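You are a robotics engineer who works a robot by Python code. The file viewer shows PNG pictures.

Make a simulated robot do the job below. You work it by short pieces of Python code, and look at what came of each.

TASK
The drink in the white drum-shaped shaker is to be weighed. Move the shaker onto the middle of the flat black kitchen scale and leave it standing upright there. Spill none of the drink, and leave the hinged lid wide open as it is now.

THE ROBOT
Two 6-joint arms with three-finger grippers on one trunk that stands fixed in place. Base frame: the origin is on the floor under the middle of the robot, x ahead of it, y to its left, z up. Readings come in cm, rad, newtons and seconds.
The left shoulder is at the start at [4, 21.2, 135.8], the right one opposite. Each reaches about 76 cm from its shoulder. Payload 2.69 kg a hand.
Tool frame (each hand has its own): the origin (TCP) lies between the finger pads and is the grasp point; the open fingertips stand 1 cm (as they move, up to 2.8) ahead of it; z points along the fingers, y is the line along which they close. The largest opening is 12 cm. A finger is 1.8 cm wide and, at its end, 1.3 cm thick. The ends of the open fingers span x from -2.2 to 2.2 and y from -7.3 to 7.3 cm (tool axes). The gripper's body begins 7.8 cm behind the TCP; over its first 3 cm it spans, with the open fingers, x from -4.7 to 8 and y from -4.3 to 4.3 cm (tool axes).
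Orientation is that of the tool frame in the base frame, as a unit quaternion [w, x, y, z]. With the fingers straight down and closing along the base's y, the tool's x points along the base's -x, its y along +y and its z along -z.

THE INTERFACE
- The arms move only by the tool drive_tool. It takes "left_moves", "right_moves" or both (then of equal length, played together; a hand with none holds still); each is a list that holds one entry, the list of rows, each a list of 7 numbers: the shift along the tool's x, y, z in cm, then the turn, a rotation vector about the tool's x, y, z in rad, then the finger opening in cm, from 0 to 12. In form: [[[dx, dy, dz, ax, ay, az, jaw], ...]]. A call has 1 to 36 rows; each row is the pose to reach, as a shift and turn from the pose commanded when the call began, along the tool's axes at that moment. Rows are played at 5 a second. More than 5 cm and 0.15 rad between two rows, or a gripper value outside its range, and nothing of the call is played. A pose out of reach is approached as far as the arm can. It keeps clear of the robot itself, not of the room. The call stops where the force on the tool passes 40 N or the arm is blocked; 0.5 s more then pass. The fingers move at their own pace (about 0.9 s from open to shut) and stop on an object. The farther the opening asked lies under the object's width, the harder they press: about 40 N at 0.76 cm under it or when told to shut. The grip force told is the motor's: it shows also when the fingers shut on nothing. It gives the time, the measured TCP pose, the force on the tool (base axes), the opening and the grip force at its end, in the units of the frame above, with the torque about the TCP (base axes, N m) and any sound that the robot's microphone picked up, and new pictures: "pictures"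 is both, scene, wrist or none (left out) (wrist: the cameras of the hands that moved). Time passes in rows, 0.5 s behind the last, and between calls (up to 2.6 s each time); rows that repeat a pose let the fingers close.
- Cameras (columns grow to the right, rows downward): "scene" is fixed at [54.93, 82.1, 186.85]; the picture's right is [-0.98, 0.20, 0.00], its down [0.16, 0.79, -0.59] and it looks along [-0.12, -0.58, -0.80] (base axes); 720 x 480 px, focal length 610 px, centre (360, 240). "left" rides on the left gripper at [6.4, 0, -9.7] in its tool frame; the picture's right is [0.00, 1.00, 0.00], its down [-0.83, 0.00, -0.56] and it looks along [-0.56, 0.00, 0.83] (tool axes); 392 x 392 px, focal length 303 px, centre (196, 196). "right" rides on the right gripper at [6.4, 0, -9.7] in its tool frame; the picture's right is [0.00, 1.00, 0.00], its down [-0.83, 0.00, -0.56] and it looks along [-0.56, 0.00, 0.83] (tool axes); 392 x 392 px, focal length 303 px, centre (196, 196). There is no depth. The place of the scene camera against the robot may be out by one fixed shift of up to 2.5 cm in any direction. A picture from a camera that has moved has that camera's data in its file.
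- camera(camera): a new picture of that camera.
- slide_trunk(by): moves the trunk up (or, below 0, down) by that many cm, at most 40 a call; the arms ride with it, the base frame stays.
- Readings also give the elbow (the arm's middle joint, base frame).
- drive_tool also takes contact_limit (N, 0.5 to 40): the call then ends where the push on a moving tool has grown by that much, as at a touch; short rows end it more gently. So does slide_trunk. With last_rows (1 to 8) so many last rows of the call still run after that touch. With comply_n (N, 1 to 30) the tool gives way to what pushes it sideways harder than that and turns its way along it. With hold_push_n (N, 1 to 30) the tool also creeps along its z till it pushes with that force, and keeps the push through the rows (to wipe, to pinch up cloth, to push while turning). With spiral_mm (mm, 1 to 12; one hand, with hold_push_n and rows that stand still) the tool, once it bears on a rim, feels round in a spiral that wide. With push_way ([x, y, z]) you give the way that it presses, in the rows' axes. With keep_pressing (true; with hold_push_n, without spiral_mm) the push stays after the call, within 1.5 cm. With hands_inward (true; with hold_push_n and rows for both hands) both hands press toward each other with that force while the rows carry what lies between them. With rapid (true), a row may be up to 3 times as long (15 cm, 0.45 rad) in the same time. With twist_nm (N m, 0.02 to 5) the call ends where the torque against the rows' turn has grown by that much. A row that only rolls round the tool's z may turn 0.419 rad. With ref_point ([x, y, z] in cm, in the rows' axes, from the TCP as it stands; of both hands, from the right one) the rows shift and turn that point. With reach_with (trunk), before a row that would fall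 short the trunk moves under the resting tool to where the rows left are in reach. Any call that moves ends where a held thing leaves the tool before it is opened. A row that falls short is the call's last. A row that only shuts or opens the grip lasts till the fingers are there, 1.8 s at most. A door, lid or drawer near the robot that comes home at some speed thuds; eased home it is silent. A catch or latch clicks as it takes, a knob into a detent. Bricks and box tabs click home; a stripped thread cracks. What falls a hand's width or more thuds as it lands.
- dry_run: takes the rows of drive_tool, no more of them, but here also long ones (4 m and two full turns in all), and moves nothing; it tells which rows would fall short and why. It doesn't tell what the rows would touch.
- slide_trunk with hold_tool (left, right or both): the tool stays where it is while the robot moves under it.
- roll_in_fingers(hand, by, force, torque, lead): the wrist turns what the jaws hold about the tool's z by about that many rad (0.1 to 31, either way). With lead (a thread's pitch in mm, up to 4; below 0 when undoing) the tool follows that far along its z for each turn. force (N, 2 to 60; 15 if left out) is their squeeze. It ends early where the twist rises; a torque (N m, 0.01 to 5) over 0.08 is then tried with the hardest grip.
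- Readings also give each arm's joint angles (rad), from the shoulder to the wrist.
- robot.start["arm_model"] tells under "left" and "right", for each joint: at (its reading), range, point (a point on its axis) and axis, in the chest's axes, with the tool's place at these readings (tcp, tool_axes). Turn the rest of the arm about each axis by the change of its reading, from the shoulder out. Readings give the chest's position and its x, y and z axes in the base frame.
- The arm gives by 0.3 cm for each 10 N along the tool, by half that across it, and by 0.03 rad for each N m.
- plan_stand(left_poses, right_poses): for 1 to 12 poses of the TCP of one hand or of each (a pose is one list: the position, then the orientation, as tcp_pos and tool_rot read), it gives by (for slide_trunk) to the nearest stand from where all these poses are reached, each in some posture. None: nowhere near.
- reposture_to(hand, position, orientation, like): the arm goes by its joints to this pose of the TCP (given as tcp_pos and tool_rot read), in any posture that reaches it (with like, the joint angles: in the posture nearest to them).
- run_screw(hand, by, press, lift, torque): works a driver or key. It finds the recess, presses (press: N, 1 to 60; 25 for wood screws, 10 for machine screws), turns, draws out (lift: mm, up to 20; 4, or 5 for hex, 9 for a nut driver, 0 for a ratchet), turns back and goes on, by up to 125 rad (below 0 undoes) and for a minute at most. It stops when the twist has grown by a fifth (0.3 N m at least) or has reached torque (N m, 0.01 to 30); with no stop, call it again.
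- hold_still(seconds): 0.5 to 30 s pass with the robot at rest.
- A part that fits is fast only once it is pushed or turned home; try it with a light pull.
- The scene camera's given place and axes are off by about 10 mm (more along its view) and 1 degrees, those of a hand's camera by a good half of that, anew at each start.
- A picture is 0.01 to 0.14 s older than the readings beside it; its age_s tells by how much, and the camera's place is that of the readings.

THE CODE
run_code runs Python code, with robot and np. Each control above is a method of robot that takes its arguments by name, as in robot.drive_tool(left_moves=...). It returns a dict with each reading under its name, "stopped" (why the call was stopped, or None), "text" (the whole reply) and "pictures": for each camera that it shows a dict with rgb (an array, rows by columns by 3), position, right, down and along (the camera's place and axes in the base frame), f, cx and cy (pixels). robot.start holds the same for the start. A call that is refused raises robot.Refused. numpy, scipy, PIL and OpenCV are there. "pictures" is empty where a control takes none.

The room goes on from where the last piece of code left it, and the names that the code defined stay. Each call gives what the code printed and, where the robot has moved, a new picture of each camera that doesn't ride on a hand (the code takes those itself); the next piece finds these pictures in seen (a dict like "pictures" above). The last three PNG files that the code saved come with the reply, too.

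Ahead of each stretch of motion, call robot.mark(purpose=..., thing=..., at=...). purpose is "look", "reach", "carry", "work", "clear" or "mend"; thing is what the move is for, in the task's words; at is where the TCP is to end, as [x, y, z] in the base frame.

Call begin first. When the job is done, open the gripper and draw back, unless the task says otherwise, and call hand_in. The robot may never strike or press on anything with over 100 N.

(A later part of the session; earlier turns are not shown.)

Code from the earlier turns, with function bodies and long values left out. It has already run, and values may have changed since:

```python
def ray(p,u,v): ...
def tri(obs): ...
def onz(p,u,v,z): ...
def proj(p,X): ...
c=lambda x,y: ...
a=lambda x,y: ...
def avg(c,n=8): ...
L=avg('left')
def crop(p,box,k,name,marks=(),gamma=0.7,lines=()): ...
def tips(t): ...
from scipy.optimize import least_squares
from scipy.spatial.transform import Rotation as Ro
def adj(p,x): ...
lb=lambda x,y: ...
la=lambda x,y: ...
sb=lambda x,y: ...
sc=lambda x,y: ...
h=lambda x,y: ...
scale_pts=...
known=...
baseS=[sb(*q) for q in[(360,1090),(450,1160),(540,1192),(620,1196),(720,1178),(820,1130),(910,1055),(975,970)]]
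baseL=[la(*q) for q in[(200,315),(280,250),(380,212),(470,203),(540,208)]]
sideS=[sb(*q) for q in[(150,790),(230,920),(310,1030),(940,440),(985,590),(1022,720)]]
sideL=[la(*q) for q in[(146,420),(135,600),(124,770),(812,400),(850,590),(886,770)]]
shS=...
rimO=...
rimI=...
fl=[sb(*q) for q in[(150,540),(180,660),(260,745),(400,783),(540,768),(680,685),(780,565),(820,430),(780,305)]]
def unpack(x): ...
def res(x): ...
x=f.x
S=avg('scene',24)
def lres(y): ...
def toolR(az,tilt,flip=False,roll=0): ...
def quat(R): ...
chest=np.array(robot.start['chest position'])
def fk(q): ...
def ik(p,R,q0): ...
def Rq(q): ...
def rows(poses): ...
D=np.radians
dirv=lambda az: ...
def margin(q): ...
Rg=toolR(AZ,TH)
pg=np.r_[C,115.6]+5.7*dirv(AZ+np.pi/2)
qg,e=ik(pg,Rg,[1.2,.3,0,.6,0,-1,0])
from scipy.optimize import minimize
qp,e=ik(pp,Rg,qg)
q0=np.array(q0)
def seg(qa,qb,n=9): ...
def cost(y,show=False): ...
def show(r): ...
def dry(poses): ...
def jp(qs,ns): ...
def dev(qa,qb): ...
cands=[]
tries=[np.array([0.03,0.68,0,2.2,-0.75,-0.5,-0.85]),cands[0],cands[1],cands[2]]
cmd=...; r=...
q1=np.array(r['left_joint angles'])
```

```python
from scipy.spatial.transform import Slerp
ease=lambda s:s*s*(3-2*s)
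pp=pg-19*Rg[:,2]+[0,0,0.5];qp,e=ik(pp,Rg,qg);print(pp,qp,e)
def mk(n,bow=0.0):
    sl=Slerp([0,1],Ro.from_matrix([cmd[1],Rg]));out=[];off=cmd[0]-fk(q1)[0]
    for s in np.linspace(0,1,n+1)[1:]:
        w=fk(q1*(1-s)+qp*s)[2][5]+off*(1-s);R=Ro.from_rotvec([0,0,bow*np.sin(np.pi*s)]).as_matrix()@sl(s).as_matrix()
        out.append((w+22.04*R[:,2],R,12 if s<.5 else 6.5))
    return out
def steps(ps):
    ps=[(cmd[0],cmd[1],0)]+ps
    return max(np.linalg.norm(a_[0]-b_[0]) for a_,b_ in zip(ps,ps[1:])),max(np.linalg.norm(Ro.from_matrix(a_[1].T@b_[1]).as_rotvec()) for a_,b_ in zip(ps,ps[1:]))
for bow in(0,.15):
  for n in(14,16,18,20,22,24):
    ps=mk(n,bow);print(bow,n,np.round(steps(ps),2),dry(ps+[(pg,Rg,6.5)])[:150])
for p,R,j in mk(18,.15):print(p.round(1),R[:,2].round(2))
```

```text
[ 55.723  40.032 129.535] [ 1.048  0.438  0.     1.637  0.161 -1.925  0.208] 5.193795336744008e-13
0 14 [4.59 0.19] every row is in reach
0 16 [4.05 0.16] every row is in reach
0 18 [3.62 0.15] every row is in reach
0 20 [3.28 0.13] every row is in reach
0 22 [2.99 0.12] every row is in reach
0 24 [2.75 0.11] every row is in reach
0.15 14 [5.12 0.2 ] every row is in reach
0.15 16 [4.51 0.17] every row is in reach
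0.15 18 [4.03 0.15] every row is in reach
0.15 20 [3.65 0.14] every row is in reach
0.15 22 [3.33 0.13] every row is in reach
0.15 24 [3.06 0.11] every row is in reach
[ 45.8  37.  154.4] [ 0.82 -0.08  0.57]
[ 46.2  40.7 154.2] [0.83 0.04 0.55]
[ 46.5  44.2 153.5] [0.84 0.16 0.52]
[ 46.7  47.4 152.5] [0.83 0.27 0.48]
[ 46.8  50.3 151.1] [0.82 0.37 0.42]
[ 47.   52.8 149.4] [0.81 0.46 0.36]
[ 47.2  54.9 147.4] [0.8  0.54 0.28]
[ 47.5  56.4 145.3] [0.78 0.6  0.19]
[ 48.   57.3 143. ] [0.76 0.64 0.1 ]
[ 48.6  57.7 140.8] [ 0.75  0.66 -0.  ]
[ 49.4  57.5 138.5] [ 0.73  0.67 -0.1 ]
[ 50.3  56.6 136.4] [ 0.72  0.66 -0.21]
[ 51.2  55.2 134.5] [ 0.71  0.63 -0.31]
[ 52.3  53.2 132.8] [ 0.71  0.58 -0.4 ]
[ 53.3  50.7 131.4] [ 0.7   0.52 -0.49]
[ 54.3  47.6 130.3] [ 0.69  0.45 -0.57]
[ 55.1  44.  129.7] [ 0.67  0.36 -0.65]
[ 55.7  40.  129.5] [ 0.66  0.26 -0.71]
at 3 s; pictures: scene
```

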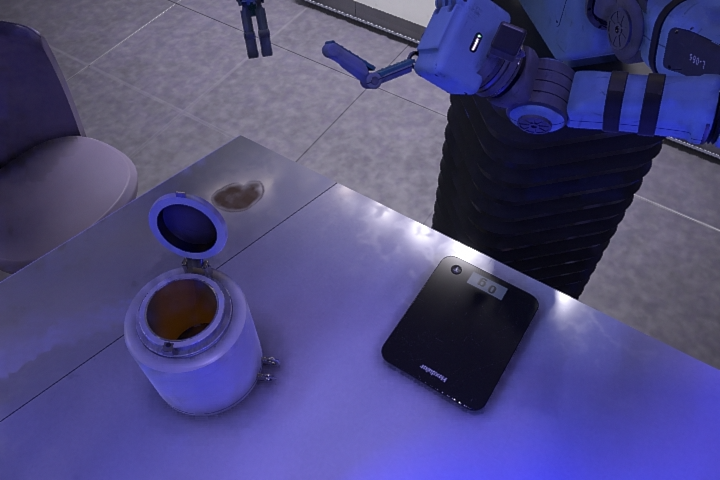

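```python
def go(ps,**kw):
    global cmd
    r=robot.drive_tool(left_moves=[rows(ps)],**kw)
    if r['stopped']:cmd=[np.array(r['left_tcp_pos']),Rq(r['left_tool_rot'])]
    else:cmd=[ps[-1][0].copy(),ps[-1][1].copy()]
    print('\n'.join(l for l in r['text'].split('\n') if not l.startswith('right')));print('target',ps[-1][0],np.round(quat(ps[-1][1]),3));return r
for bow in(-.4,-.3,-.2,0):
    ps=mk(22,bow);t=dry(ps+[(pg,Rg,6.5)]);print(bow,steps(ps),t[:150])
    if t.startswith('every') and steps(ps)[1]<.149:break
for p,R,j in ps:print(p.round(1),R[:,2].round(2))
robot.mark(purpose='reach',thing='white drum-shaped shaker',at=[float(v) for v in pg])
r=go(ps[:19])
L2=avg('left');crop(L2,(0,0,392,392),3,'a.png')
```

```text
-0.4 (np.float64(2.1236796479728213), np.float64(0.1412131467341067)) every row is in reach
[ 45.5  34.9 154.4] [ 0.8  -0.16  0.57]
[ 45.9  36.5 154.3] [ 0.82 -0.13  0.56]
[ 46.4  38.1 153.9] [ 0.84 -0.09  0.54]
[ 47.   39.5 153.3] [ 0.86 -0.06  0.51]
[ 47.7  40.8 152.3] [ 0.88 -0.03  0.48]
[ 48.5  42.1 151.2] [0.9  0.   0.43]
[ 49.4  43.2 149.8] [0.93 0.03 0.37]
[ 50.3  44.1 148.3] [0.95 0.06 0.31]
[ 51.2  45.  146.7] [0.97 0.09 0.25]
[ 52.1  45.8 144.9] [0.98 0.12 0.17]
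[ 52.9  46.5 143. ] [0.98 0.15 0.1 ]
[ 53.6  47.  141.2] [0.98 0.18 0.02]
[ 54.3  47.4 139.3] [ 0.98  0.21 -0.07]
[ 54.8  47.7 137.5] [ 0.96  0.24 -0.15]
[ 55.3  47.7 135.9] [ 0.94  0.26 -0.23]
[ 55.6  47.5 134.3] [ 0.91  0.28 -0.31]
[ 55.8  47.1 132.9] [ 0.87  0.3  -0.39]
[ 55.8  46.4 131.7] [ 0.83  0.31 -0.47]
[ 55.9  45.3 130.8] [ 0.78  0.31 -0.54]
[ 55.8  43.9 130.1] [ 0.74  0.31 -0.6 ]
[ 55.8  42.1 129.6] [ 0.69  0.29 -0.66]
[ 55.7  40.  129.5] [ 0.66  0.26 -0.71]
time_s: 4.9
left_tcp_pos: [47.54, 40.54, 152.54]
left_tool_rot: [0.582, 0.389, 0.327, 0.635]
left_force: [0.3, -0.1, -0.7]
left_moment: [0.01, 0.01, 0.0]
left_finger_gap: 11.98
left_finger_force: 0.1
left_joint angles: [0.234, 1.587, 0.0, 2.077, -0.548, -0.541, 0.377]
left_elbow: [6.45, 50.7, 136.73]
left hand out of reach, approached as far as the arm can: row 5 (row 5: the arm can't take that pose from this posture; short by 0.4 cm and 0.017 rad)
left joints allow a turn about the tool's z of: [3.491, -2.793]
trunk travel left (down, up): [-48.4, 1.3]
chest position: [0.17, -0.04, 135.79]
chest axes: [[1.0, 0.0, -0.0003], [0.0, 1.0, -0.0004], [0.0003, 0.0004, 1.0]]
target [ 55.857  45.305 130.752] [ 0.449 -0.01   0.877  0.174]
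at 5 s; pictures: scene, a.png
```

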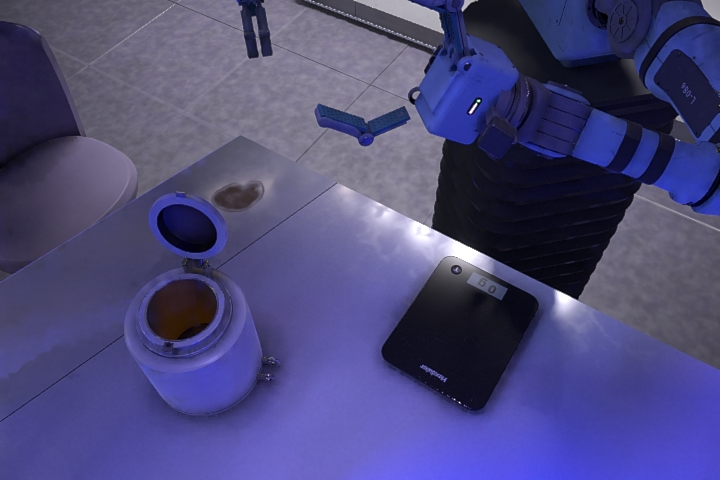

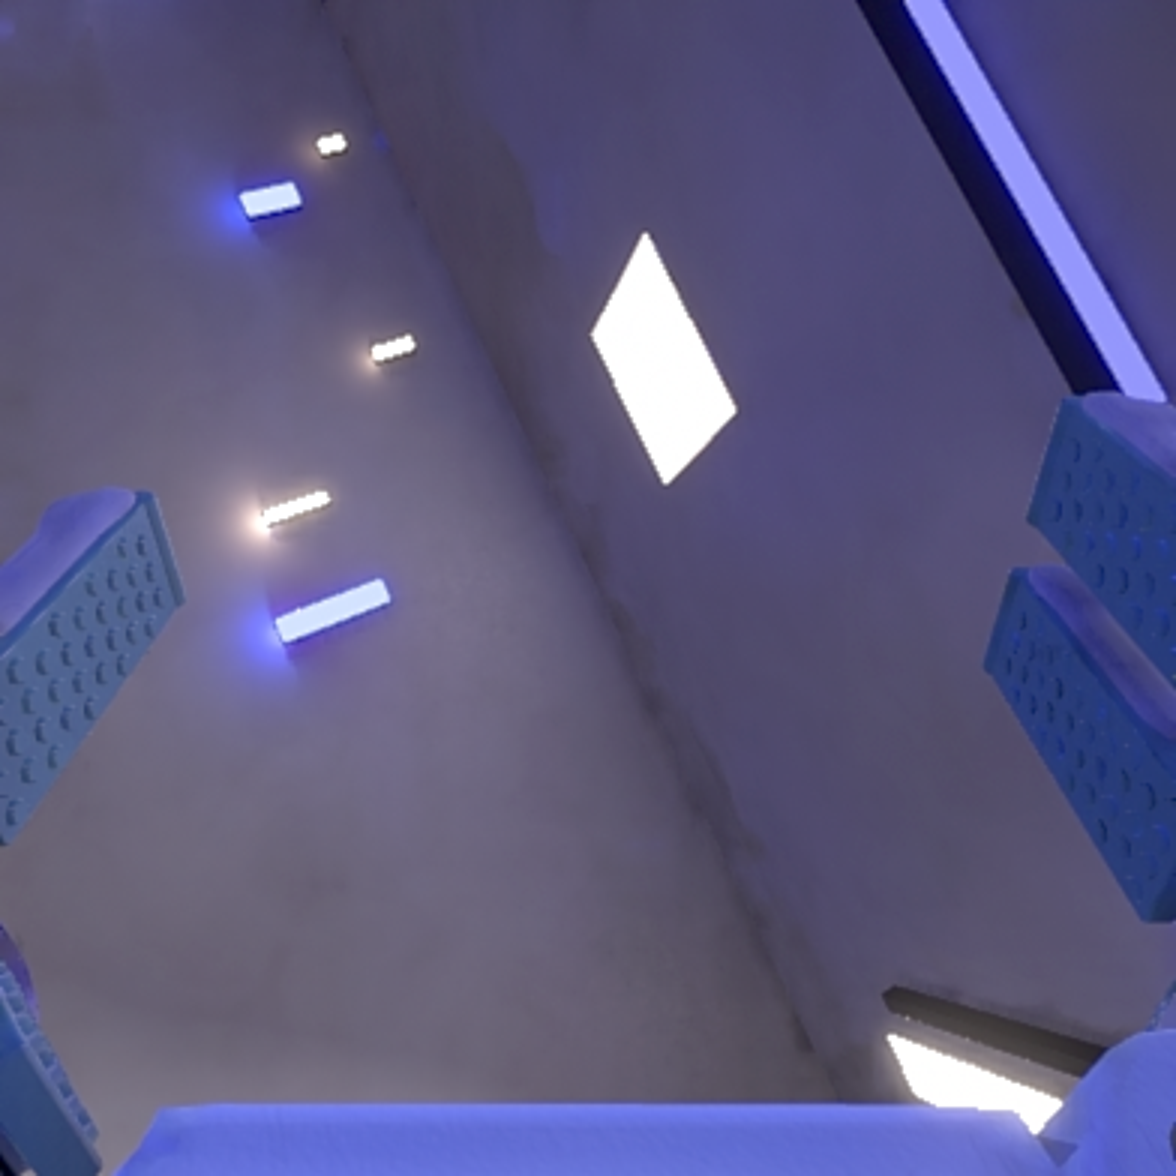

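```python
def sync(r):
    global cmd,chest
    cmd=[np.array(r['left_tcp_pos']),Rq(r['left_tool_rot'])];chest=np.array(r['chest position'])
def go(ps,**kw):
    global cmd
    r=robot.drive_tool(left_moves=[rows(ps)],**kw)
    if r['stopped'] or 'out of reach' in r['text']:sync(r)
    else:cmd=[ps[-1][0].copy(),ps[-1][1].copy()]
    print('\n'.join(l for l in r['text'].split('\n') if not l.startswith('right')));print('target',ps[-1][0],np.round(quat(ps[-1][1]),3));return r
sync(r);r_side=r;S_side=avg('scene')
crop(S_side,(300,0,540,170),5,'b.png')
q1=np.array(r['left_joint angles'])
def mk2(n,bow=0.0,lag=1.6):
    sl=Slerp([0,1],Ro.from_matrix([cmd[1],Rg]));out=[];off=cmd[0]-22.04*cmd[1][:,2]-fk(q1)[2][5]
    for s in np.linspace(0,1,n+1)[1:]:
        q=q1*(1-s)+qp*s;q[0]=q1[0]+(qp[0]-q1[0])*s**lag;q[3]=q1[3]+(qp[3]-q1[3])*s**lag
        w=fk(q)[2][5]+off*(1-s);R=Ro.from_rotvec([0,0,bow*np.sin(np.pi*s)]).as_matrix()@sl(s).as_matrix()
        out.append((w+22.04*R[:,2],R,12 if s<.3 else 6.5))
    return out
for bow in(-.2,0):
    ps=mk2(18,bow);print(bow,steps(ps),dry(ps+[(pg,Rg,6.5)])[:150]);q=q1-[0,.05,0,0,0,0,0]
    for p,R,j in ps:q,e=ik(p,R,q);print(p.round(1),R[:,2].round(2),q,round(e,2))
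```

```text
-0.2 (np.float64(2.158618336959632), np.float64(0.13023629825685643)) every row is in reach
[ 48.2  41.6 150.8] [0.89 0.01 0.45] [ 0.202  1.571  0.     2.074 -0.51  -0.574  0.431] 0.1
[ 49.   42.6 149.1] [0.91 0.05 0.41] [ 0.191  1.541  0.     2.067 -0.436 -0.583  0.439] 0.0
[ 49.7  43.5 147.3] [0.93 0.09 0.36] [ 0.252  1.429  0.     2.054 -0.248 -0.568  0.262] 0.0
[ 50.5  44.3 145.5] [0.94 0.12 0.31] [ 0.289  1.353  0.     2.04  -0.094 -0.585  0.147] 0.0
[ 51.3  45.1 143.6] [0.96 0.15 0.25] [ 0.326  1.283  0.     2.023  0.045 -0.622  0.046] 0.0
[ 52.1  45.7 141.8] [0.97 0.18 0.18] [ 0.364  1.216  0.     2.003  0.165 -0.678 -0.037] 0.0
[ 52.8  46.2 139.9] [0.97 0.21 0.11] [ 0.406  1.149  0.     1.982  0.259 -0.75  -0.099] 0.0
[ 53.5  46.6 138.1] [0.97 0.24 0.03] [ 0.45   1.083  0.     1.959  0.328 -0.835 -0.14 ] 0.0
[ 54.2  46.9 136.4] [ 0.96  0.26 -0.05] [ 0.498  1.018  0.     1.934  0.371 -0.932 -0.16 ] 0.0
[ 54.7  47.  134.7] [ 0.95  0.28 -0.13] [ 0.548  0.953  0.     1.907  0.394 -1.037 -0.164] 0.0
[ 55.2  47.  133.2] [ 0.93  0.3  -0.21] [ 0.601  0.888  0.     1.878  0.398 -1.148 -0.153] 0.0
[ 55.6  46.8 131.8] [ 0.9   0.32 -0.29] [ 0.657  0.824  0.     1.848  0.386 -1.261 -0.13 ] 0.0
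[ 55.8  46.4 130.7] [ 0.87  0.33 -0.37] [ 0.716  0.759  0.     1.817  0.363 -1.376 -0.096] 0.0
[ 56.   45.7 129.9] [ 0.83  0.33 -0.45] [ 0.777  0.695  0.     1.784  0.331 -1.491 -0.054] 0.0
[ 56.1  44.8 129.3] [ 0.79  0.33 -0.52] [ 0.841  0.63   0.     1.749  0.291 -1.605 -0.002] 0.0
[ 56.1  43.5 129. ] [ 0.74  0.32 -0.59] [ 0.908  0.566  0.     1.713  0.248 -1.715  0.058] 0.0
[ 56.1  41.9 129.1] [ 0.7   0.29 -0.65] [ 0.977  0.502  0.     1.676  0.204 -1.823  0.128] 0.0
[ 55.9  39.9 129.6] [ 0.66  0.26 -0.71] [ 1.048  0.438  0.     1.637  0.161 -1.925  0.208] 0.0
0 (np.float64(2.5609114176891565), np.float64(0.11726007180728504)) every row is in reach
[ 48.2  42.3 150.8] [0.89 0.04 0.45] [ 0.202  1.571  0.     2.074 -0.487 -0.602  0.396] 0.1
[ 48.8  44.  149.1] [0.9  0.11 0.41] [ 0.191  1.541  0.     2.067 -0.404 -0.643  0.384] 0.0
[ 49.4  45.6 147.3] [0.91 0.18 0.36] [ 0.252  1.429  0.     2.054 -0.244 -0.661  0.223] 0.0
[ 50.   47.  145.5] [0.92 0.24 0.31] [ 0.289  1.353  0.     2.04  -0.131 -0.705  0.136] 0.0
[ 50.5  48.2 143.6] [0.92 0.3  0.25] [ 0.326  1.283  0.     2.023 -0.037 -0.761  0.072] 0.0
[ 51.1  49.3 141.8] [0.92 0.35 0.18] [ 0.364  1.215  0.     2.003  0.041 -0.826  0.022] 0.0
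[ 51.6  50.1 139.9] [0.91 0.39 0.11] [ 0.406  1.149  0.     1.982  0.104 -0.898 -0.014] 0.0
[ 52.1  50.7 138.1] [0.91 0.42 0.03] [ 0.45   1.083  0.     1.959  0.153 -0.977 -0.038] 0.0
[ 52.6  51.  136.4] [ 0.89  0.45 -0.05] [ 0.498  1.018  0.     1.934  0.19  -1.062 -0.051] 0.0
[ 53.1  51.  134.7] [ 0.88  0.46 -0.13] [ 0.548  0.953  0.     1.907  0.214 -1.151 -0.055] 0.0
[ 53.6  50.7 133.2] [ 0.86  0.47 -0.21] [ 0.601  0.888  0.     1.878  0.229 -1.243 -0.051] 0.0
[ 54.1  50.1 131.8] [ 0.83  0.47 -0.29] [ 0.657  0.824  0.     1.848  0.234 -1.339 -0.038] 0.0
[ 54.5  49.2 130.7] [ 0.81  0.46 -0.37] [ 0.716  0.759  0.     1.817  0.232 -1.436 -0.018] 0.0
[ 54.9  48.  129.9] [ 0.78  0.43 -0.45] [ 0.777  0.695  0.     1.784  0.224 -1.534  0.01 ] 0.0
[ 55.3  46.5 129.3] [ 0.75  0.4  -0.52] [ 0.841  0.63   0.     1.749  0.211 -1.633  0.046] 0.0
[ 55.6  44.6 129. ] [ 0.72  0.37 -0.59] [ 0.908  0.566  0.     1.713  0.195 -1.731  0.09 ] 0.0
[ 55.8  42.4 129.1] [ 0.69  0.32 -0.65] [ 0.977  0.502  0.     1.675  0.177 -1.829  0.144] 0.0
[ 55.9  39.9 129.6] [ 0.66  0.26 -0.71] [ 1.048  0.438  0.     1.637  0.161 -1.925  0.208] 0.0
at 5 s; pictures: scene, b.png
```

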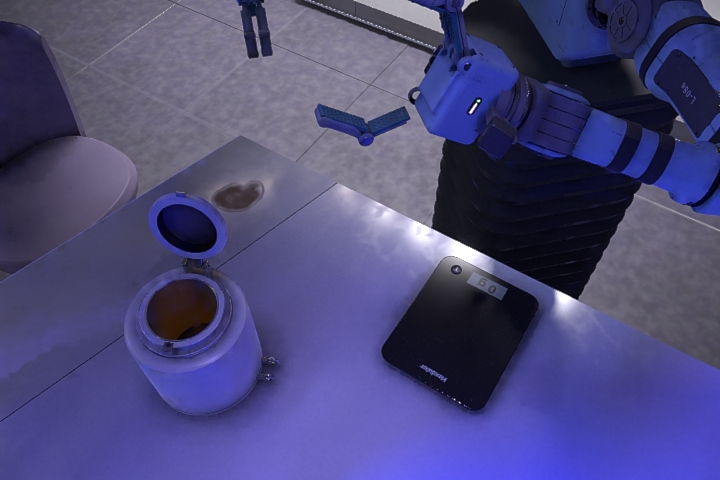

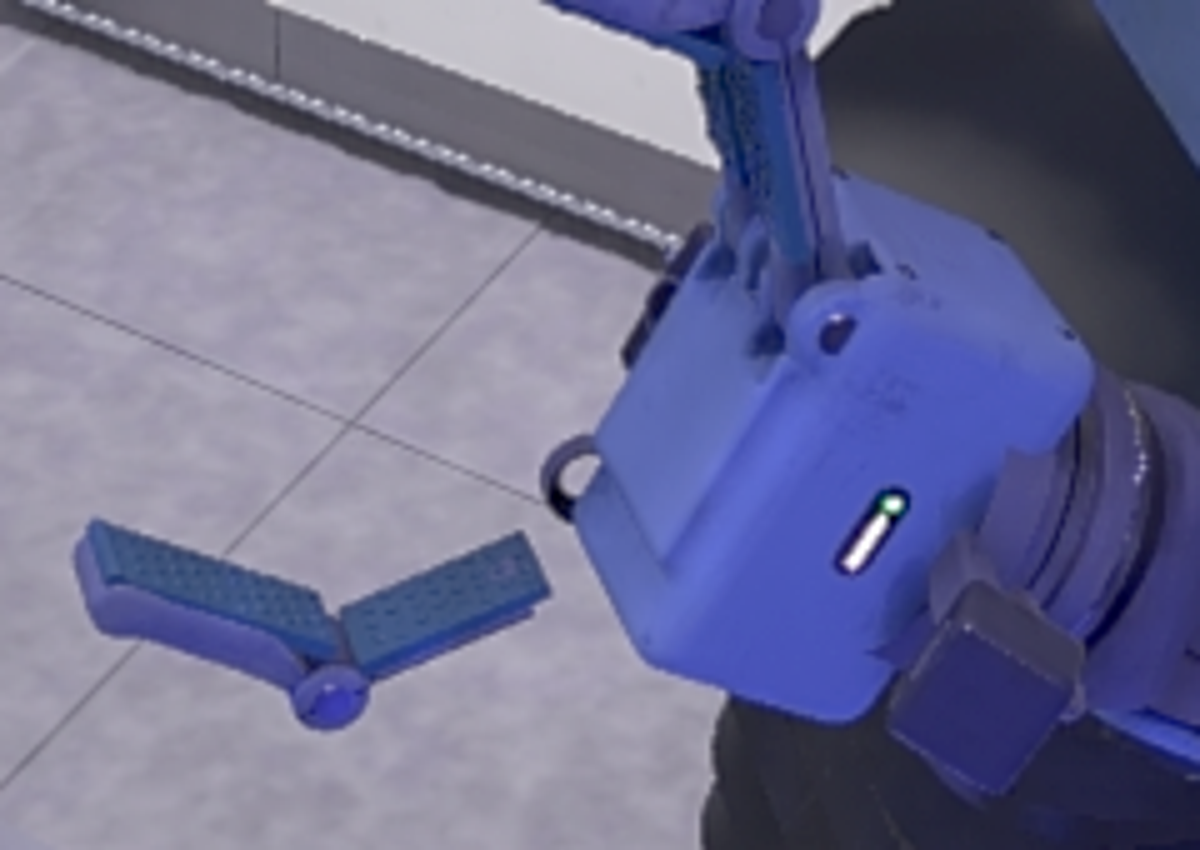

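```python
ps=mk2(18,-.2);ps=[(p-np.array([0,.3,0])*max(0,1-i/8),R,j) for i,(p,R,j) in enumerate(ps)]
t=dry(ps+[(pg,Rg,6.5)]);print(t)
if t.startswith('every'):
    robot.mark(purpose='reach',thing='white drum-shaped shaker',at=[float(v) for v in pg])
    r=go(ps[:16])
    L2=avg('left');crop(L2,(0,0,392,392),3,'a.png')
```

```text
every row is in reach
time_s: 9.0
left_tcp_pos: [56.25, 43.45, 128.97]
left_tool_rot: [0.433, -0.081, 0.887, 0.14]
left_force: [-0.8, 0.4, 0.1]
left_moment: [0.02, -0.02, 0.01]
left_finger_gap: 6.49
left_finger_force: 0.0
left_joint angles: [0.913, 0.557, 0.0, 1.702, 0.234, -1.707, 0.052]
left_elbow: [25.45, 36.3, 122.76]
left joints allow a turn about the tool's z of: [2.967, -2.967]
trunk travel left (down, up): [-48.4, 1.3]
chest position: [0.03, -0.06, 135.69]
chest axes: [[1.0, 0.0, -0.0004], [0.0, 1.0, 0.0001], [0.0004, -0.0001, 1.0]]
target [ 56.122  43.482 129.042] [ 0.431 -0.081  0.888  0.138]
at 9 s; pictures: scene, a.png
```

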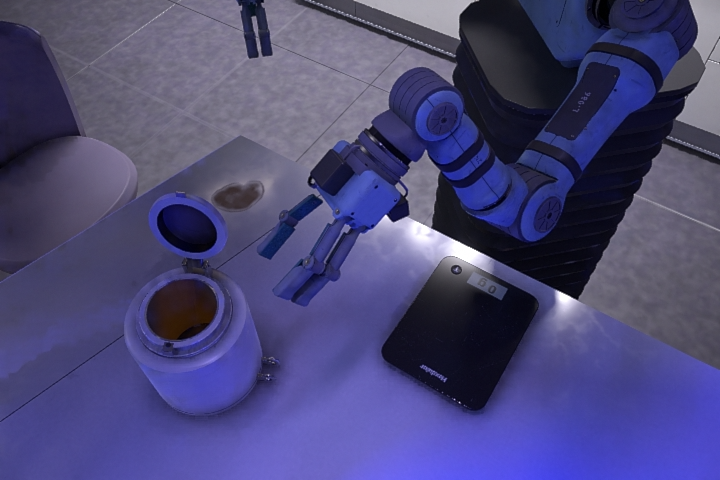

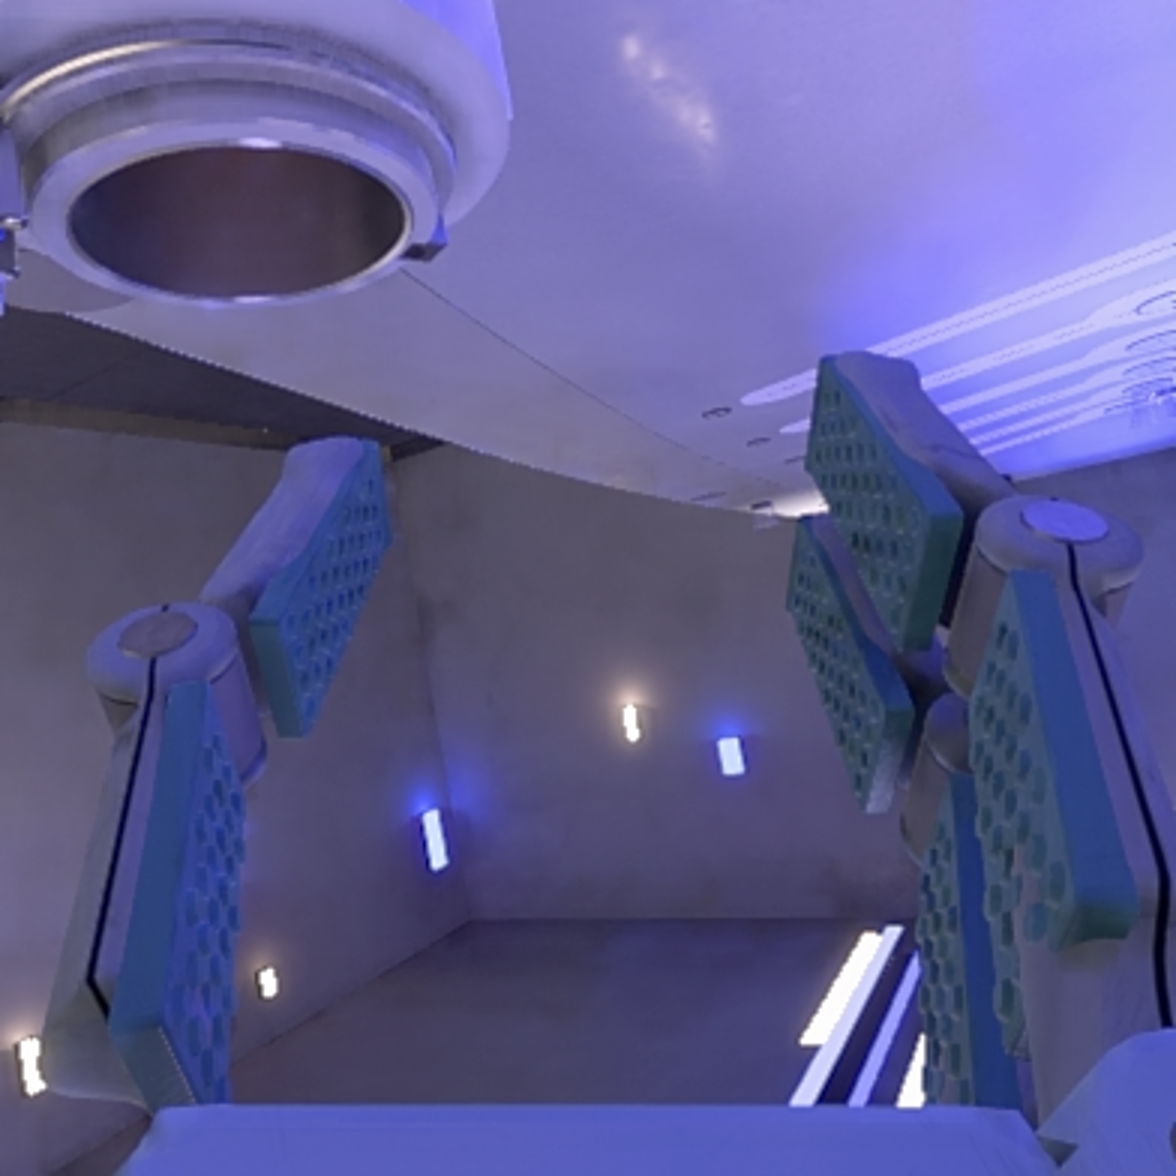

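```python
r2=r;S2=avg('scene')
crop(L2,(0,0,180,115),8,'a.png',gamma=.8)
crop(S2,(245,185,375,315),8,'b.png')
print({k:v for k,v in L2.items() if k!='rgb'})
# pads in the tool frame, from the hand camera
T={'position':np.array([6.4,0,-9.7]),'right':np.array([0,1.,0]),'down':np.array([-.8305,0,-.557]),'along':np.array([-.557,0,.8305]),'f':302.7,'cx':196,'cy':196}
for nm,uv,y in[('s tip lo',(378,442),-3.25),('s tip hi',(394,540),-3.25),('s base lo',(277,622),-3.25),('s base hi',(303,737),-3.25),('p tip lo',(820,357),3.25),('p tip hi',(806,467),3.25),('p2 tip lo',(797,517),3.25),('p2 tip hi',(786,605),3.25),('p base lo',(937,520),3.25),('p base hi',(903,650),3.25),('p2 base lo',(887,712),3.25),('p2 base hi',(864,812),3.25)]:
    o_,d=ray(T,uv[0]/3,uv[1]/3);print(nm,o_+d*y/d[1])
```

```text
{'position': array([ 45.17,  40.45, 129.71]), 'right': array([-0.262,  0.948,  0.182]), 'down': array([ 0.095, -0.163,  0.982]), 'along': array([ 0.96 ,  0.275, -0.048]), 'f': 302.7, 'cx': 196.0, 'cy': 196.0, 'age_s': 0.031}
s tip lo [ 0.448 -3.25   3.23 ]
s tip hi [-1.406 -3.25   3.382]
s base lo [ 0.819 -3.25  -2.017]
s base hi [-0.779 -3.25  -2.046]
p tip lo [2.002 3.25  2.667]
p tip hi [0.357 3.25  2.548]
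p2 tip lo [-0.549  3.25   2.643]
p2 tip hi [-2.134  3.25   2.524]
p base lo [ 2.216  3.25  -2.324]
p base hi [ 0.65   3.25  -2.275]
p2 base lo [-0.217  3.25  -2.253]
p2 base hi [-1.747  3.25  -2.288]
at 9 s; pictures: a.png, b.png
```

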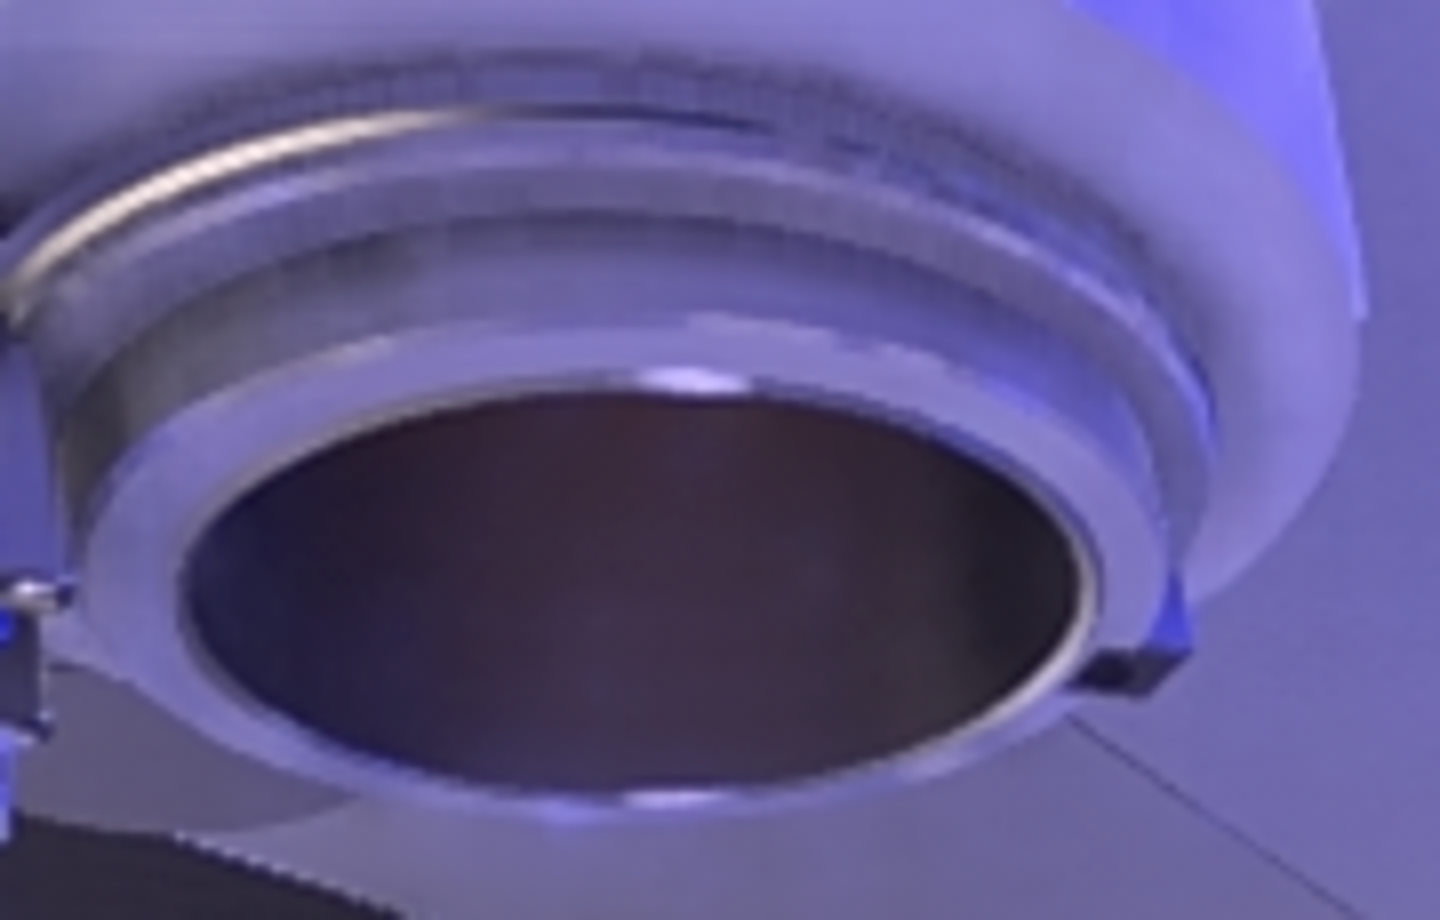

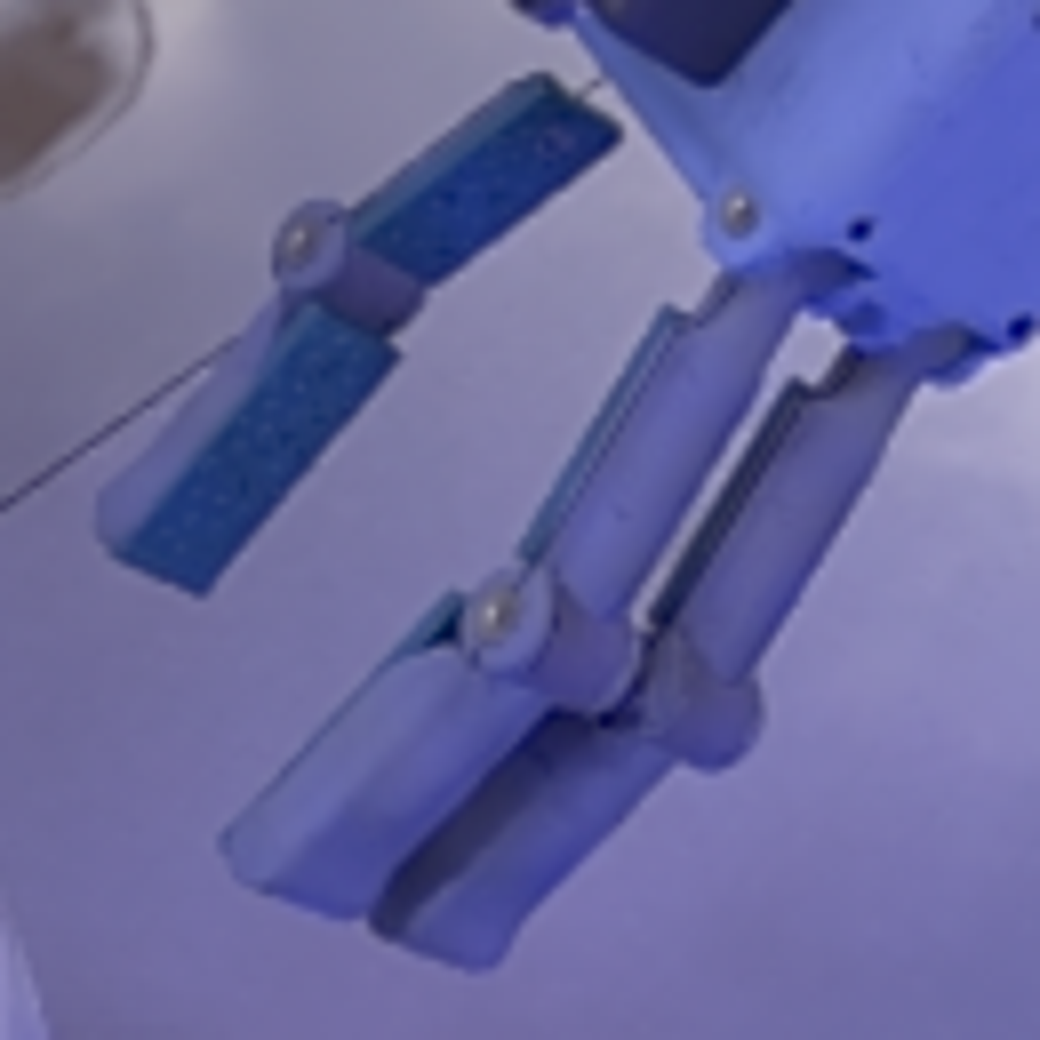

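```python
def adjc(p,x):
    B=np.c_[p['right'],p['down'],p['along']];return adj(p,np.r_[B@x[:3],B@x[3:6]])
e8=lambda l:[(u/8,v/8) for u,v in l]
rimI2=e8([(190,590),(240,500),(350,435),(500,400),(640,392),(800,402),(940,445),(1040,510),(1080,590),(1040,670),(940,740),(800,780),(660,793),(500,783),(350,745),(240,680)])
rimO2=e8([(85,590),(110,500),(200,410),(330,350),(500,320),(700,315),(900,350),(1050,415),(1140,500),(1168,580),(1050,725),(900,790),(700,822),(500,818),(350,790),(220,740)])
sh2=e8([(1075,10),(1170,65),(1260,150),(1325,240),(1358,330)])
side2=e8([(1313,5),(1340,160),(1365,300)])
fl2=e8([(100,260),(300,185),(570,152),(800,175),(1000,240),(1130,315),(1205,420)])
p2=np.array(r2['left_tcp_pos']);R2=Rq(r2['left_tool_rot'])
ps_=np.array(r_side['left_tcp_pos']);Rs_=Rq(r_side['left_tool_rot'])
s8=lambda u,v:(245+u/8,185+v/8)
def res2(x):
    s,l,l2,t=adj(S,x[:6]),adjc(L,x[6:12]),adjc(L2,x[6:12]),adjc(T,x[6:12])
    zs,zt,cx,cy,R,zsh,zr,ro,ri,zf,rf,rb,tip,bs,w,xo=x[12:28];C=np.array([cx,cy]);r=[]
    r+=list(x[:3]/1.7)+list(x[3:6]/0.012)+list(x[6:9]/0.4)+list(x[9:12]/0.007)+[(tip-2.6)/.2,(w-.87)/.05,(xo-1.3)/.05]
    for X,uv in known:r+=list((proj(s,X)-uv)/1.5)
    for X,uv in[([-w,-3.25,tip],s8(132,567)),([w,-3.25,tip],s8(205,598)),([-w,-3.25,bs],s8(328,315)),([w,-3.25,bs],s8(402,352))]:r+=list((proj(s,p2+R2@X)-uv)/1.0)
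    for X,uv in[([w,-3.25,tip],(378,442)),([-w,-3.25,tip],(394,540)),([w,-3.25,bs],(277,622)),([-w,-3.25,bs],(303,737)),([xo+w,3.25,tip],(820,357)),([xo-w,3.25,tip],(806,467)),([-xo+w,3.25,tip],(797,517)),([-xo-w,3.25,tip],(786,605)),([xo+w,3.25,bs],(937,520)),([xo-w,3.25,bs],(903,650)),([-xo+w,3.25,bs],(887,712)),([-xo-w,3.25,bs],(864,812))]:
        r+=list((proj(t,X)-np.array(uv)/3)/3)
    for u,v in scale_pts:r+=list((onz(s,*u,zs)-onz(l,*v,zs))[:2]/0.1)
    r+=list((onz(s,*a(550,106),zt)-onz(l,44.5,296.5,zt))[:2]/0.4)
    for (s1,s2),ls in[((h(673,366),h(0,843)),[h(75,474),h(350,701)]),((h(673,366),h(1440,741)),[h(384,0),h(115,332)])]:
        A,B=onz(s,*s1,zt),onz(s,*s2,zt);d=(B-A)/np.linalg.norm(B-A)
        for q in ls:r.append(np.cross(d,onz(l,*q,zt)-A)[2]/0.2)
    for p,pts,z,rr in[(s,baseS,zt,rb),(l,baseL,zt,rb),(s,shS,zsh,R),(s,rimO,zr,ro),(s,rimI,zr,ri),(s,fl,zf,rf),(l2,rimI2,zr,ri),(l2,rimO2,zr,ro),(l2,sh2,zsh,R),(l2,fl2,zf,rf)]:
        for q in pts:r.append((np.linalg.norm(onz(p,*q,z)[:2]-C)-rr)/0.15)
    for p,pts in[(s,sideS),(l,sideL),(l2,side2)]:
        for q in pts:
            o,d=ray(p,*q);d=d[:2]/np.linalg.norm(d[:2]);w_=C-o[:2];r.append((abs(d[0]*w_[1]-d[1]*w_[0])-R)/0.12)
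    return np.array(r)
f=least_squares(res2,np.r_[x[:6],np.zeros(6),x[12:24],2.7,-2.2,.87,1.3]);x2=f.x
sd=np.sqrt(np.diag(np.linalg.inv(f.jac.T@f.jac)))
print(x2[:12]);[print(n,round(v,2),round(s_,2)) for n,v,s_ in zip('zs,zt,cx,cy,R,zsh,zr,ro,ri,zf,rf,rb,tip,bs,w,xo'.split(','),x2[12:],sd[12:])];print(f.fun.round(1))
```

```text
[ 1.08  -0.285 -2.444  0.009 -0.012 -0.01   0.019  0.056 -0.298  0.001 -0.008 -0.001]
zs 101.95 0.21
zt 100.0 0.27
cx 70.76 0.14
cy 39.74 0.08
R 7.84 0.04
zsh 115.32 0.17
zr 117.07 0.14
ro 5.34 0.04
ri 4.36 0.03
zf 116.11 0.16
rf 6.07 0.06
rb 7.62 0.09
tip 2.51 0.12
bs -2.19 0.12
w 0.83 0.03
xo 1.29 0.04
[ 0.6 -0.2 -1.4  0.7 -1.  -0.9  0.   0.1 -0.7  0.1 -1.2 -0.1 -0.5 -0.8 -0.3  1.   0.5 -0.8  0.4  0.1  0.2  0.1 -0.  -1.2 -1.   0.1 -0.3  0.6  0.2
  1.4  0.8 -0.1 -0.3 -0.4 -0.5  1.2  0.3  1.3  0.3  0.6 -0.2  0.4 -0.6  0.5 -0.3  0.3 -0.4 -1.3 -0.1 -1.   0.4 -0.8  0.5 -0.9  0.6  0.5  0.2 -1.1
 -1.   0.2  1.6 -0.9 -0.2  0.5 -0.4  0.4  0.2  0.7  0.   0.7  1.2  0.4  0.2  1.   0.8  1.   0.7  0.3 -0.5 -1.1 -0.9 -0.8 -0.2  0.5 -0.  -0.7 -0.4
  0.1  0.3  0.  -0.7 -1.8 -1.2 -0.4 -1.  -0.2 -0.7 -0.6 -0.2 -0.7 -0.4  1.2  1.  -0.2 -0.2  0.3  0.7  0.4 -0.1  0.5 -0.   0.3  0.1  0.5  0.2  0.1
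 -0.6  0.4  0.4  0.3  0.2  0.4 -0.1  0.1 -1.  -0.2  0.8  0.7  1.1 -0.1 -0.2  0.5  0.2 -0.1 -0.2 -0.1 -0.4 -0.6 -0.3 -0.5 -0.4 -0.1 -0.2  0.6  0.5
  0.2 -0.1 -0.3 -0.4 -0.9 -0.8 -0.   0.6  0.5  0.7  0.4 -0.1 -0.6 -0.2 -0.5  0.2  0.  -0.2 -0.5 -0.8  0.4  0.3 -0.5 -0.8 -0.8 -0.  -0.1  0.  -0.1
 -0.5 -0.3 -0.6 -1.4  0.2  0.1  1.1  0.7  0.   1.   1.   1.1  0.4  0.7  0.9  0.3  0.1  0.1]
at 9 s; pictures: none, as the robot has not moved
```

```python
C=x2[14:16].copy();zt=x2[13];zs=x2[12];Sc=adj(S,x2[:6])
AZ=D(23);TH=D(45.5);Rg=toolR(AZ,TH)
pg=np.r_[C,116.3]+5.77*dirv(AZ+np.pi/2)-0.3*dirv(AZ)
qg,e=ik(pg,Rg,qg);print(pg,qg,e)
ph=pg-6.5*Rg[:,2]
sl=Slerp([0,1],Ro.from_matrix([cmd[1],Rg]));P0=cmd[0].copy();P1=ph-5*Rg[:,2]
ps=[]
for s in np.linspace(0,1,9)[1:]:
    u=ease(s)*.6+s*.4;ps.append(((1-u)**2*P0+2*u*(1-u)*P1+u*u*ph,sl(min(1,u)).as_matrix(),6.5))
t=dry(ps+[(pg,Rg,6.5),(pg+[0,0,4],Rg,0)]);print(t,steps(ps))
def circ(C,r,z):return np.array([np.r_[C,z]+r*dirv(t) for t in np.linspace(0,2*np.pi,73)])
if t.startswith('every'):
    robot.mark(purpose='reach',thing='white drum-shaped shaker',at=[float(v) for v in pg])
    r=go(ps);r3=r
    L3=avg('left');l3=adjc(L3,x2[6:12]);crop(L3,(0,0,392,392),3,'a.png',lines=[proj(l3,circ(C,4.36,117.07)),proj(l3,circ(C,5.34,117.07)),proj(l3,circ(C,7.84,115.32))])
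    S3=avg('scene');crop(S3,(110,170,350,430),4,'b.png')
```

```text
[ 68.228  44.939 116.3  ] [ 1.235  0.351  0.     0.532  0.037 -0.995  0.109] 7.527078933289118e-14
every row is in reach (np.float64(1.8646413919510307), np.float64(0.042265021780645895))
time_s: 11.1
left_tcp_pos: [64.13, 43.37, 121.02]
left_tool_rot: [0.378, -0.186, 0.903, 0.079]
left_force: [0.1, -0.4, 0.6]
left_moment: [0.0, 0.01, 0.05]
left_finger_gap: 6.49
left_finger_force: 0.1
left_joint angles: [1.061, 0.382, 0.0, 1.103, 0.082, -1.4, 0.162]
left_elbow: [28.99, 32.42, 124.81]
left joints allow a turn about the tool's z of: [3.142, -2.793]
trunk travel left (down, up): [-48.4, 1.3]
chest position: [0.03, -0.03, 135.69]
chest axes: [[1.0, 0.0, -0.0004], [0.0, 1.0, -0.0002], [0.0004, 0.0002, 1.0]]
target [ 63.961  43.127 120.856] [ 0.379 -0.184  0.904  0.077]
at 11 s; pictures: scene, a.png, b.png
```

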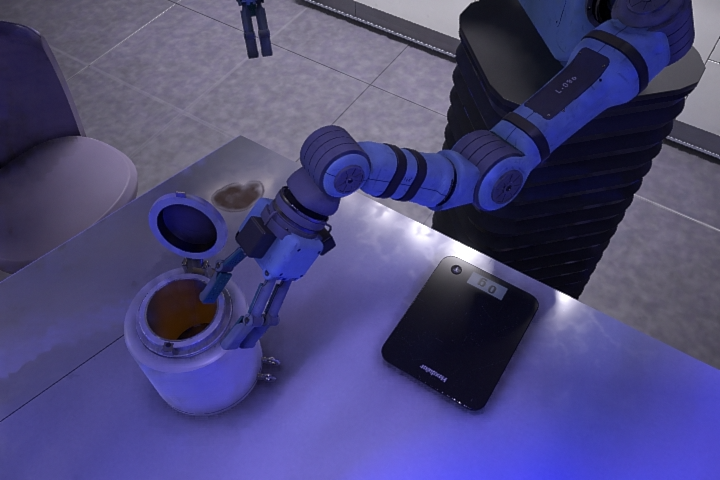

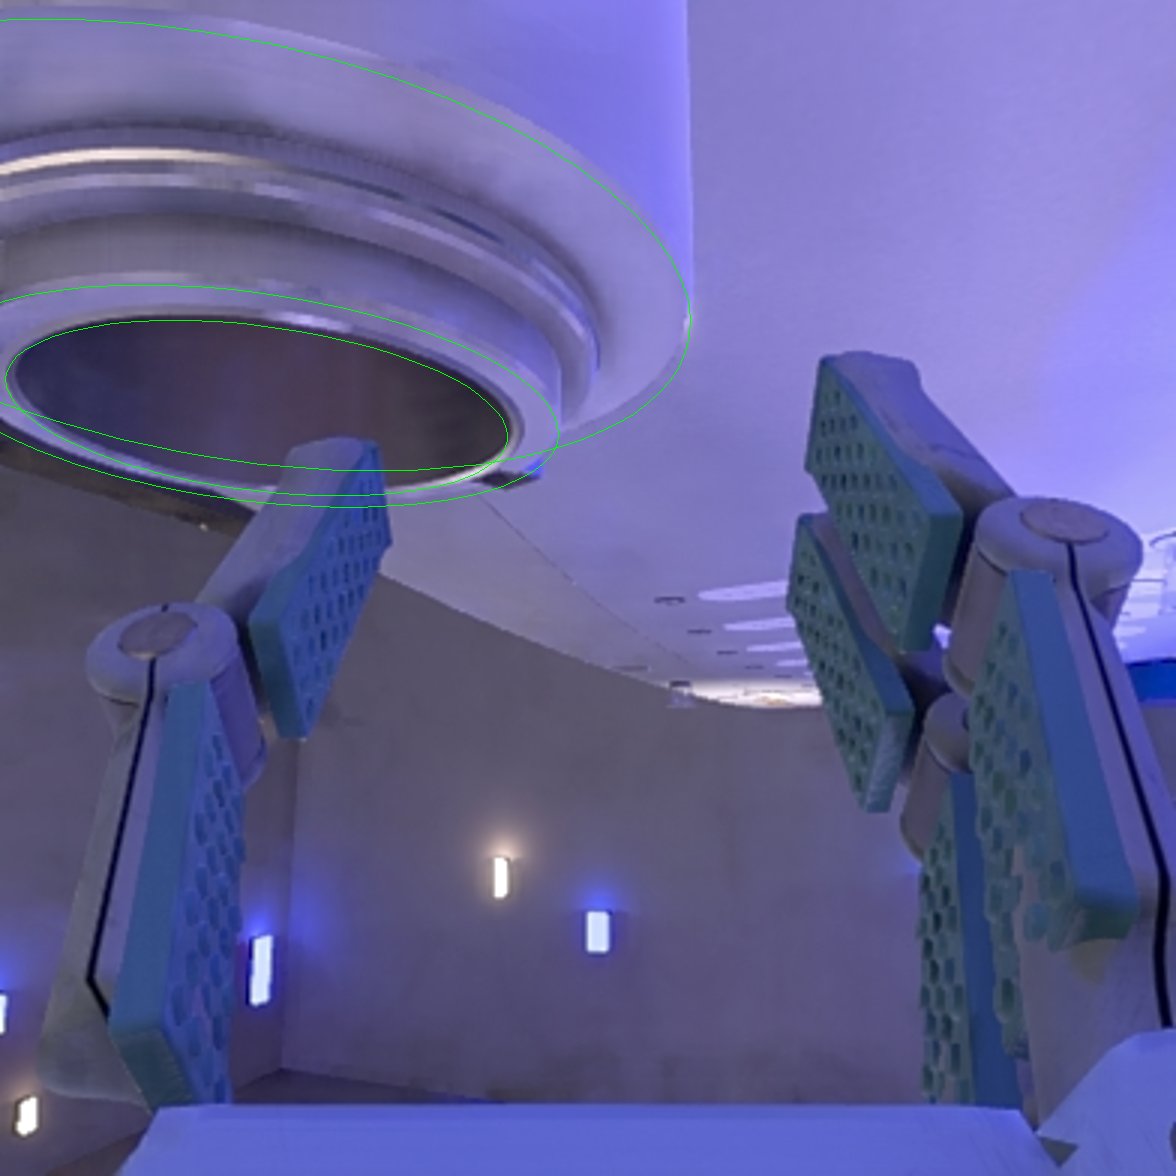

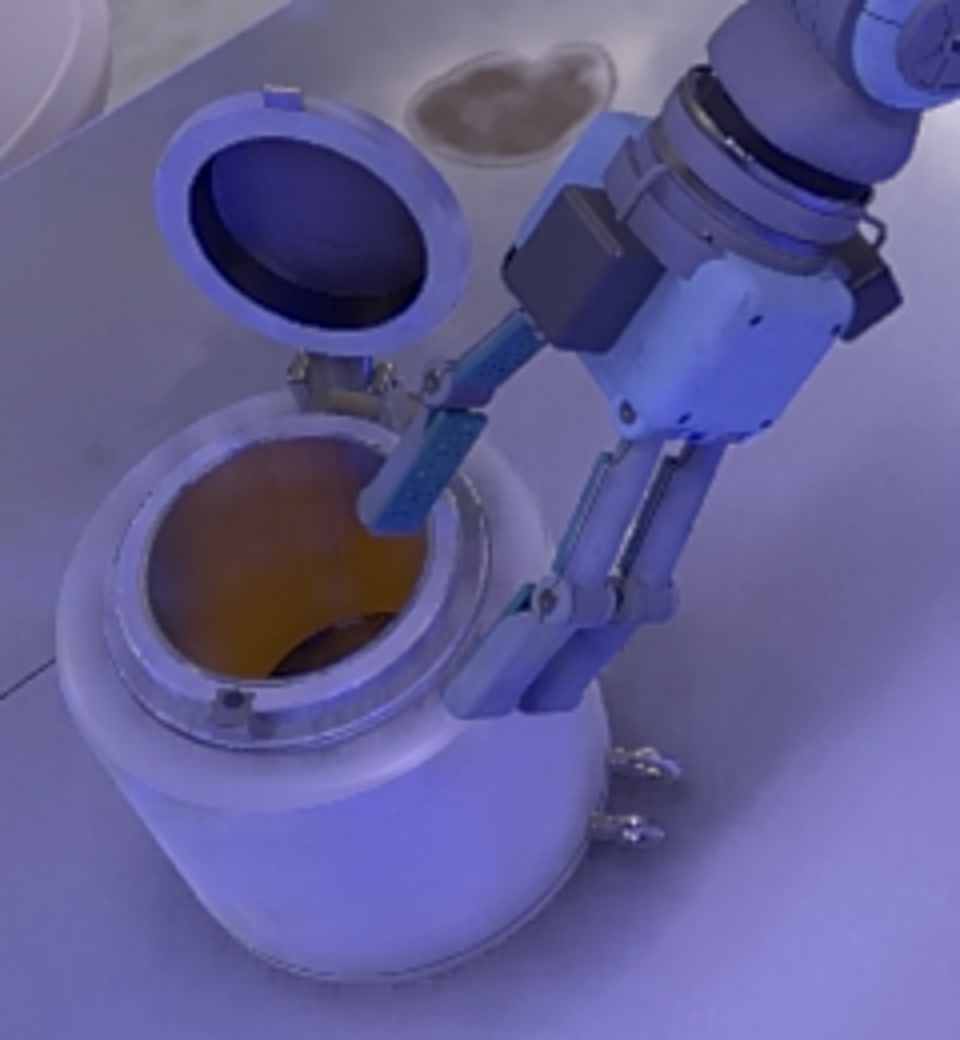

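```python
sync(r3);pg[2]=116.15
def line(p1,R1,n,j,e=ease):
    sl=Slerp([0,1],Ro.from_matrix([cmd[1],R1]));return [(cmd[0]+(p1-cmd[0])*e(s),sl(min(1,e(s))).as_matrix(),j) for s in np.linspace(0,1,n+1)[1:]]
robot.mark(purpose='reach',thing='white drum-shaped shaker',at=[float(v) for v in pg])
r=go(line(pg,Rg,8,6.5,lambda s:s),contact_limit=6);r4=r
L4=avg('left');l4=adjc(L4,x2[6:12]);crop(L4,(0,0,392,392),3,'a.png',lines=[proj(l4,circ(C,5.34,116.92)),proj(l4,circ(C,7.84,115.2))])
S4=avg('scene');crop(S4,(110,170,350,430),4,'b.png')
```

```text
time_s: 14.1
left_tcp_pos: [68.18, 44.86, 116.03]
left_tool_rot: [0.38, -0.184, 0.903, 0.078]
left_force: [0.2, -0.1, 0.0]
left_moment: [-0.02, 0.0, 0.01]
left_finger_gap: 6.49
left_finger_force: 0.1
left_joint angles: [1.223, 0.347, 0.0, 0.548, 0.031, -0.998, 0.117]
left_elbow: [30.96, 31.34, 128.93]
left joints allow a turn about the tool's z of: [2.967, -2.793]
trunk travel left (down, up): [-48.4, 1.3]
chest position: [0.03, -0.04, 135.69]
chest axes: [[1.0, 0.0, -0.0004], [0.0, 1.0, -0.0001], [0.0004, 0.0001, 1.0]]
target [ 68.228  44.939 116.15 ] [ 0.379 -0.184  0.904  0.077]
at 14 s; pictures: scene, a.png, b.png
```

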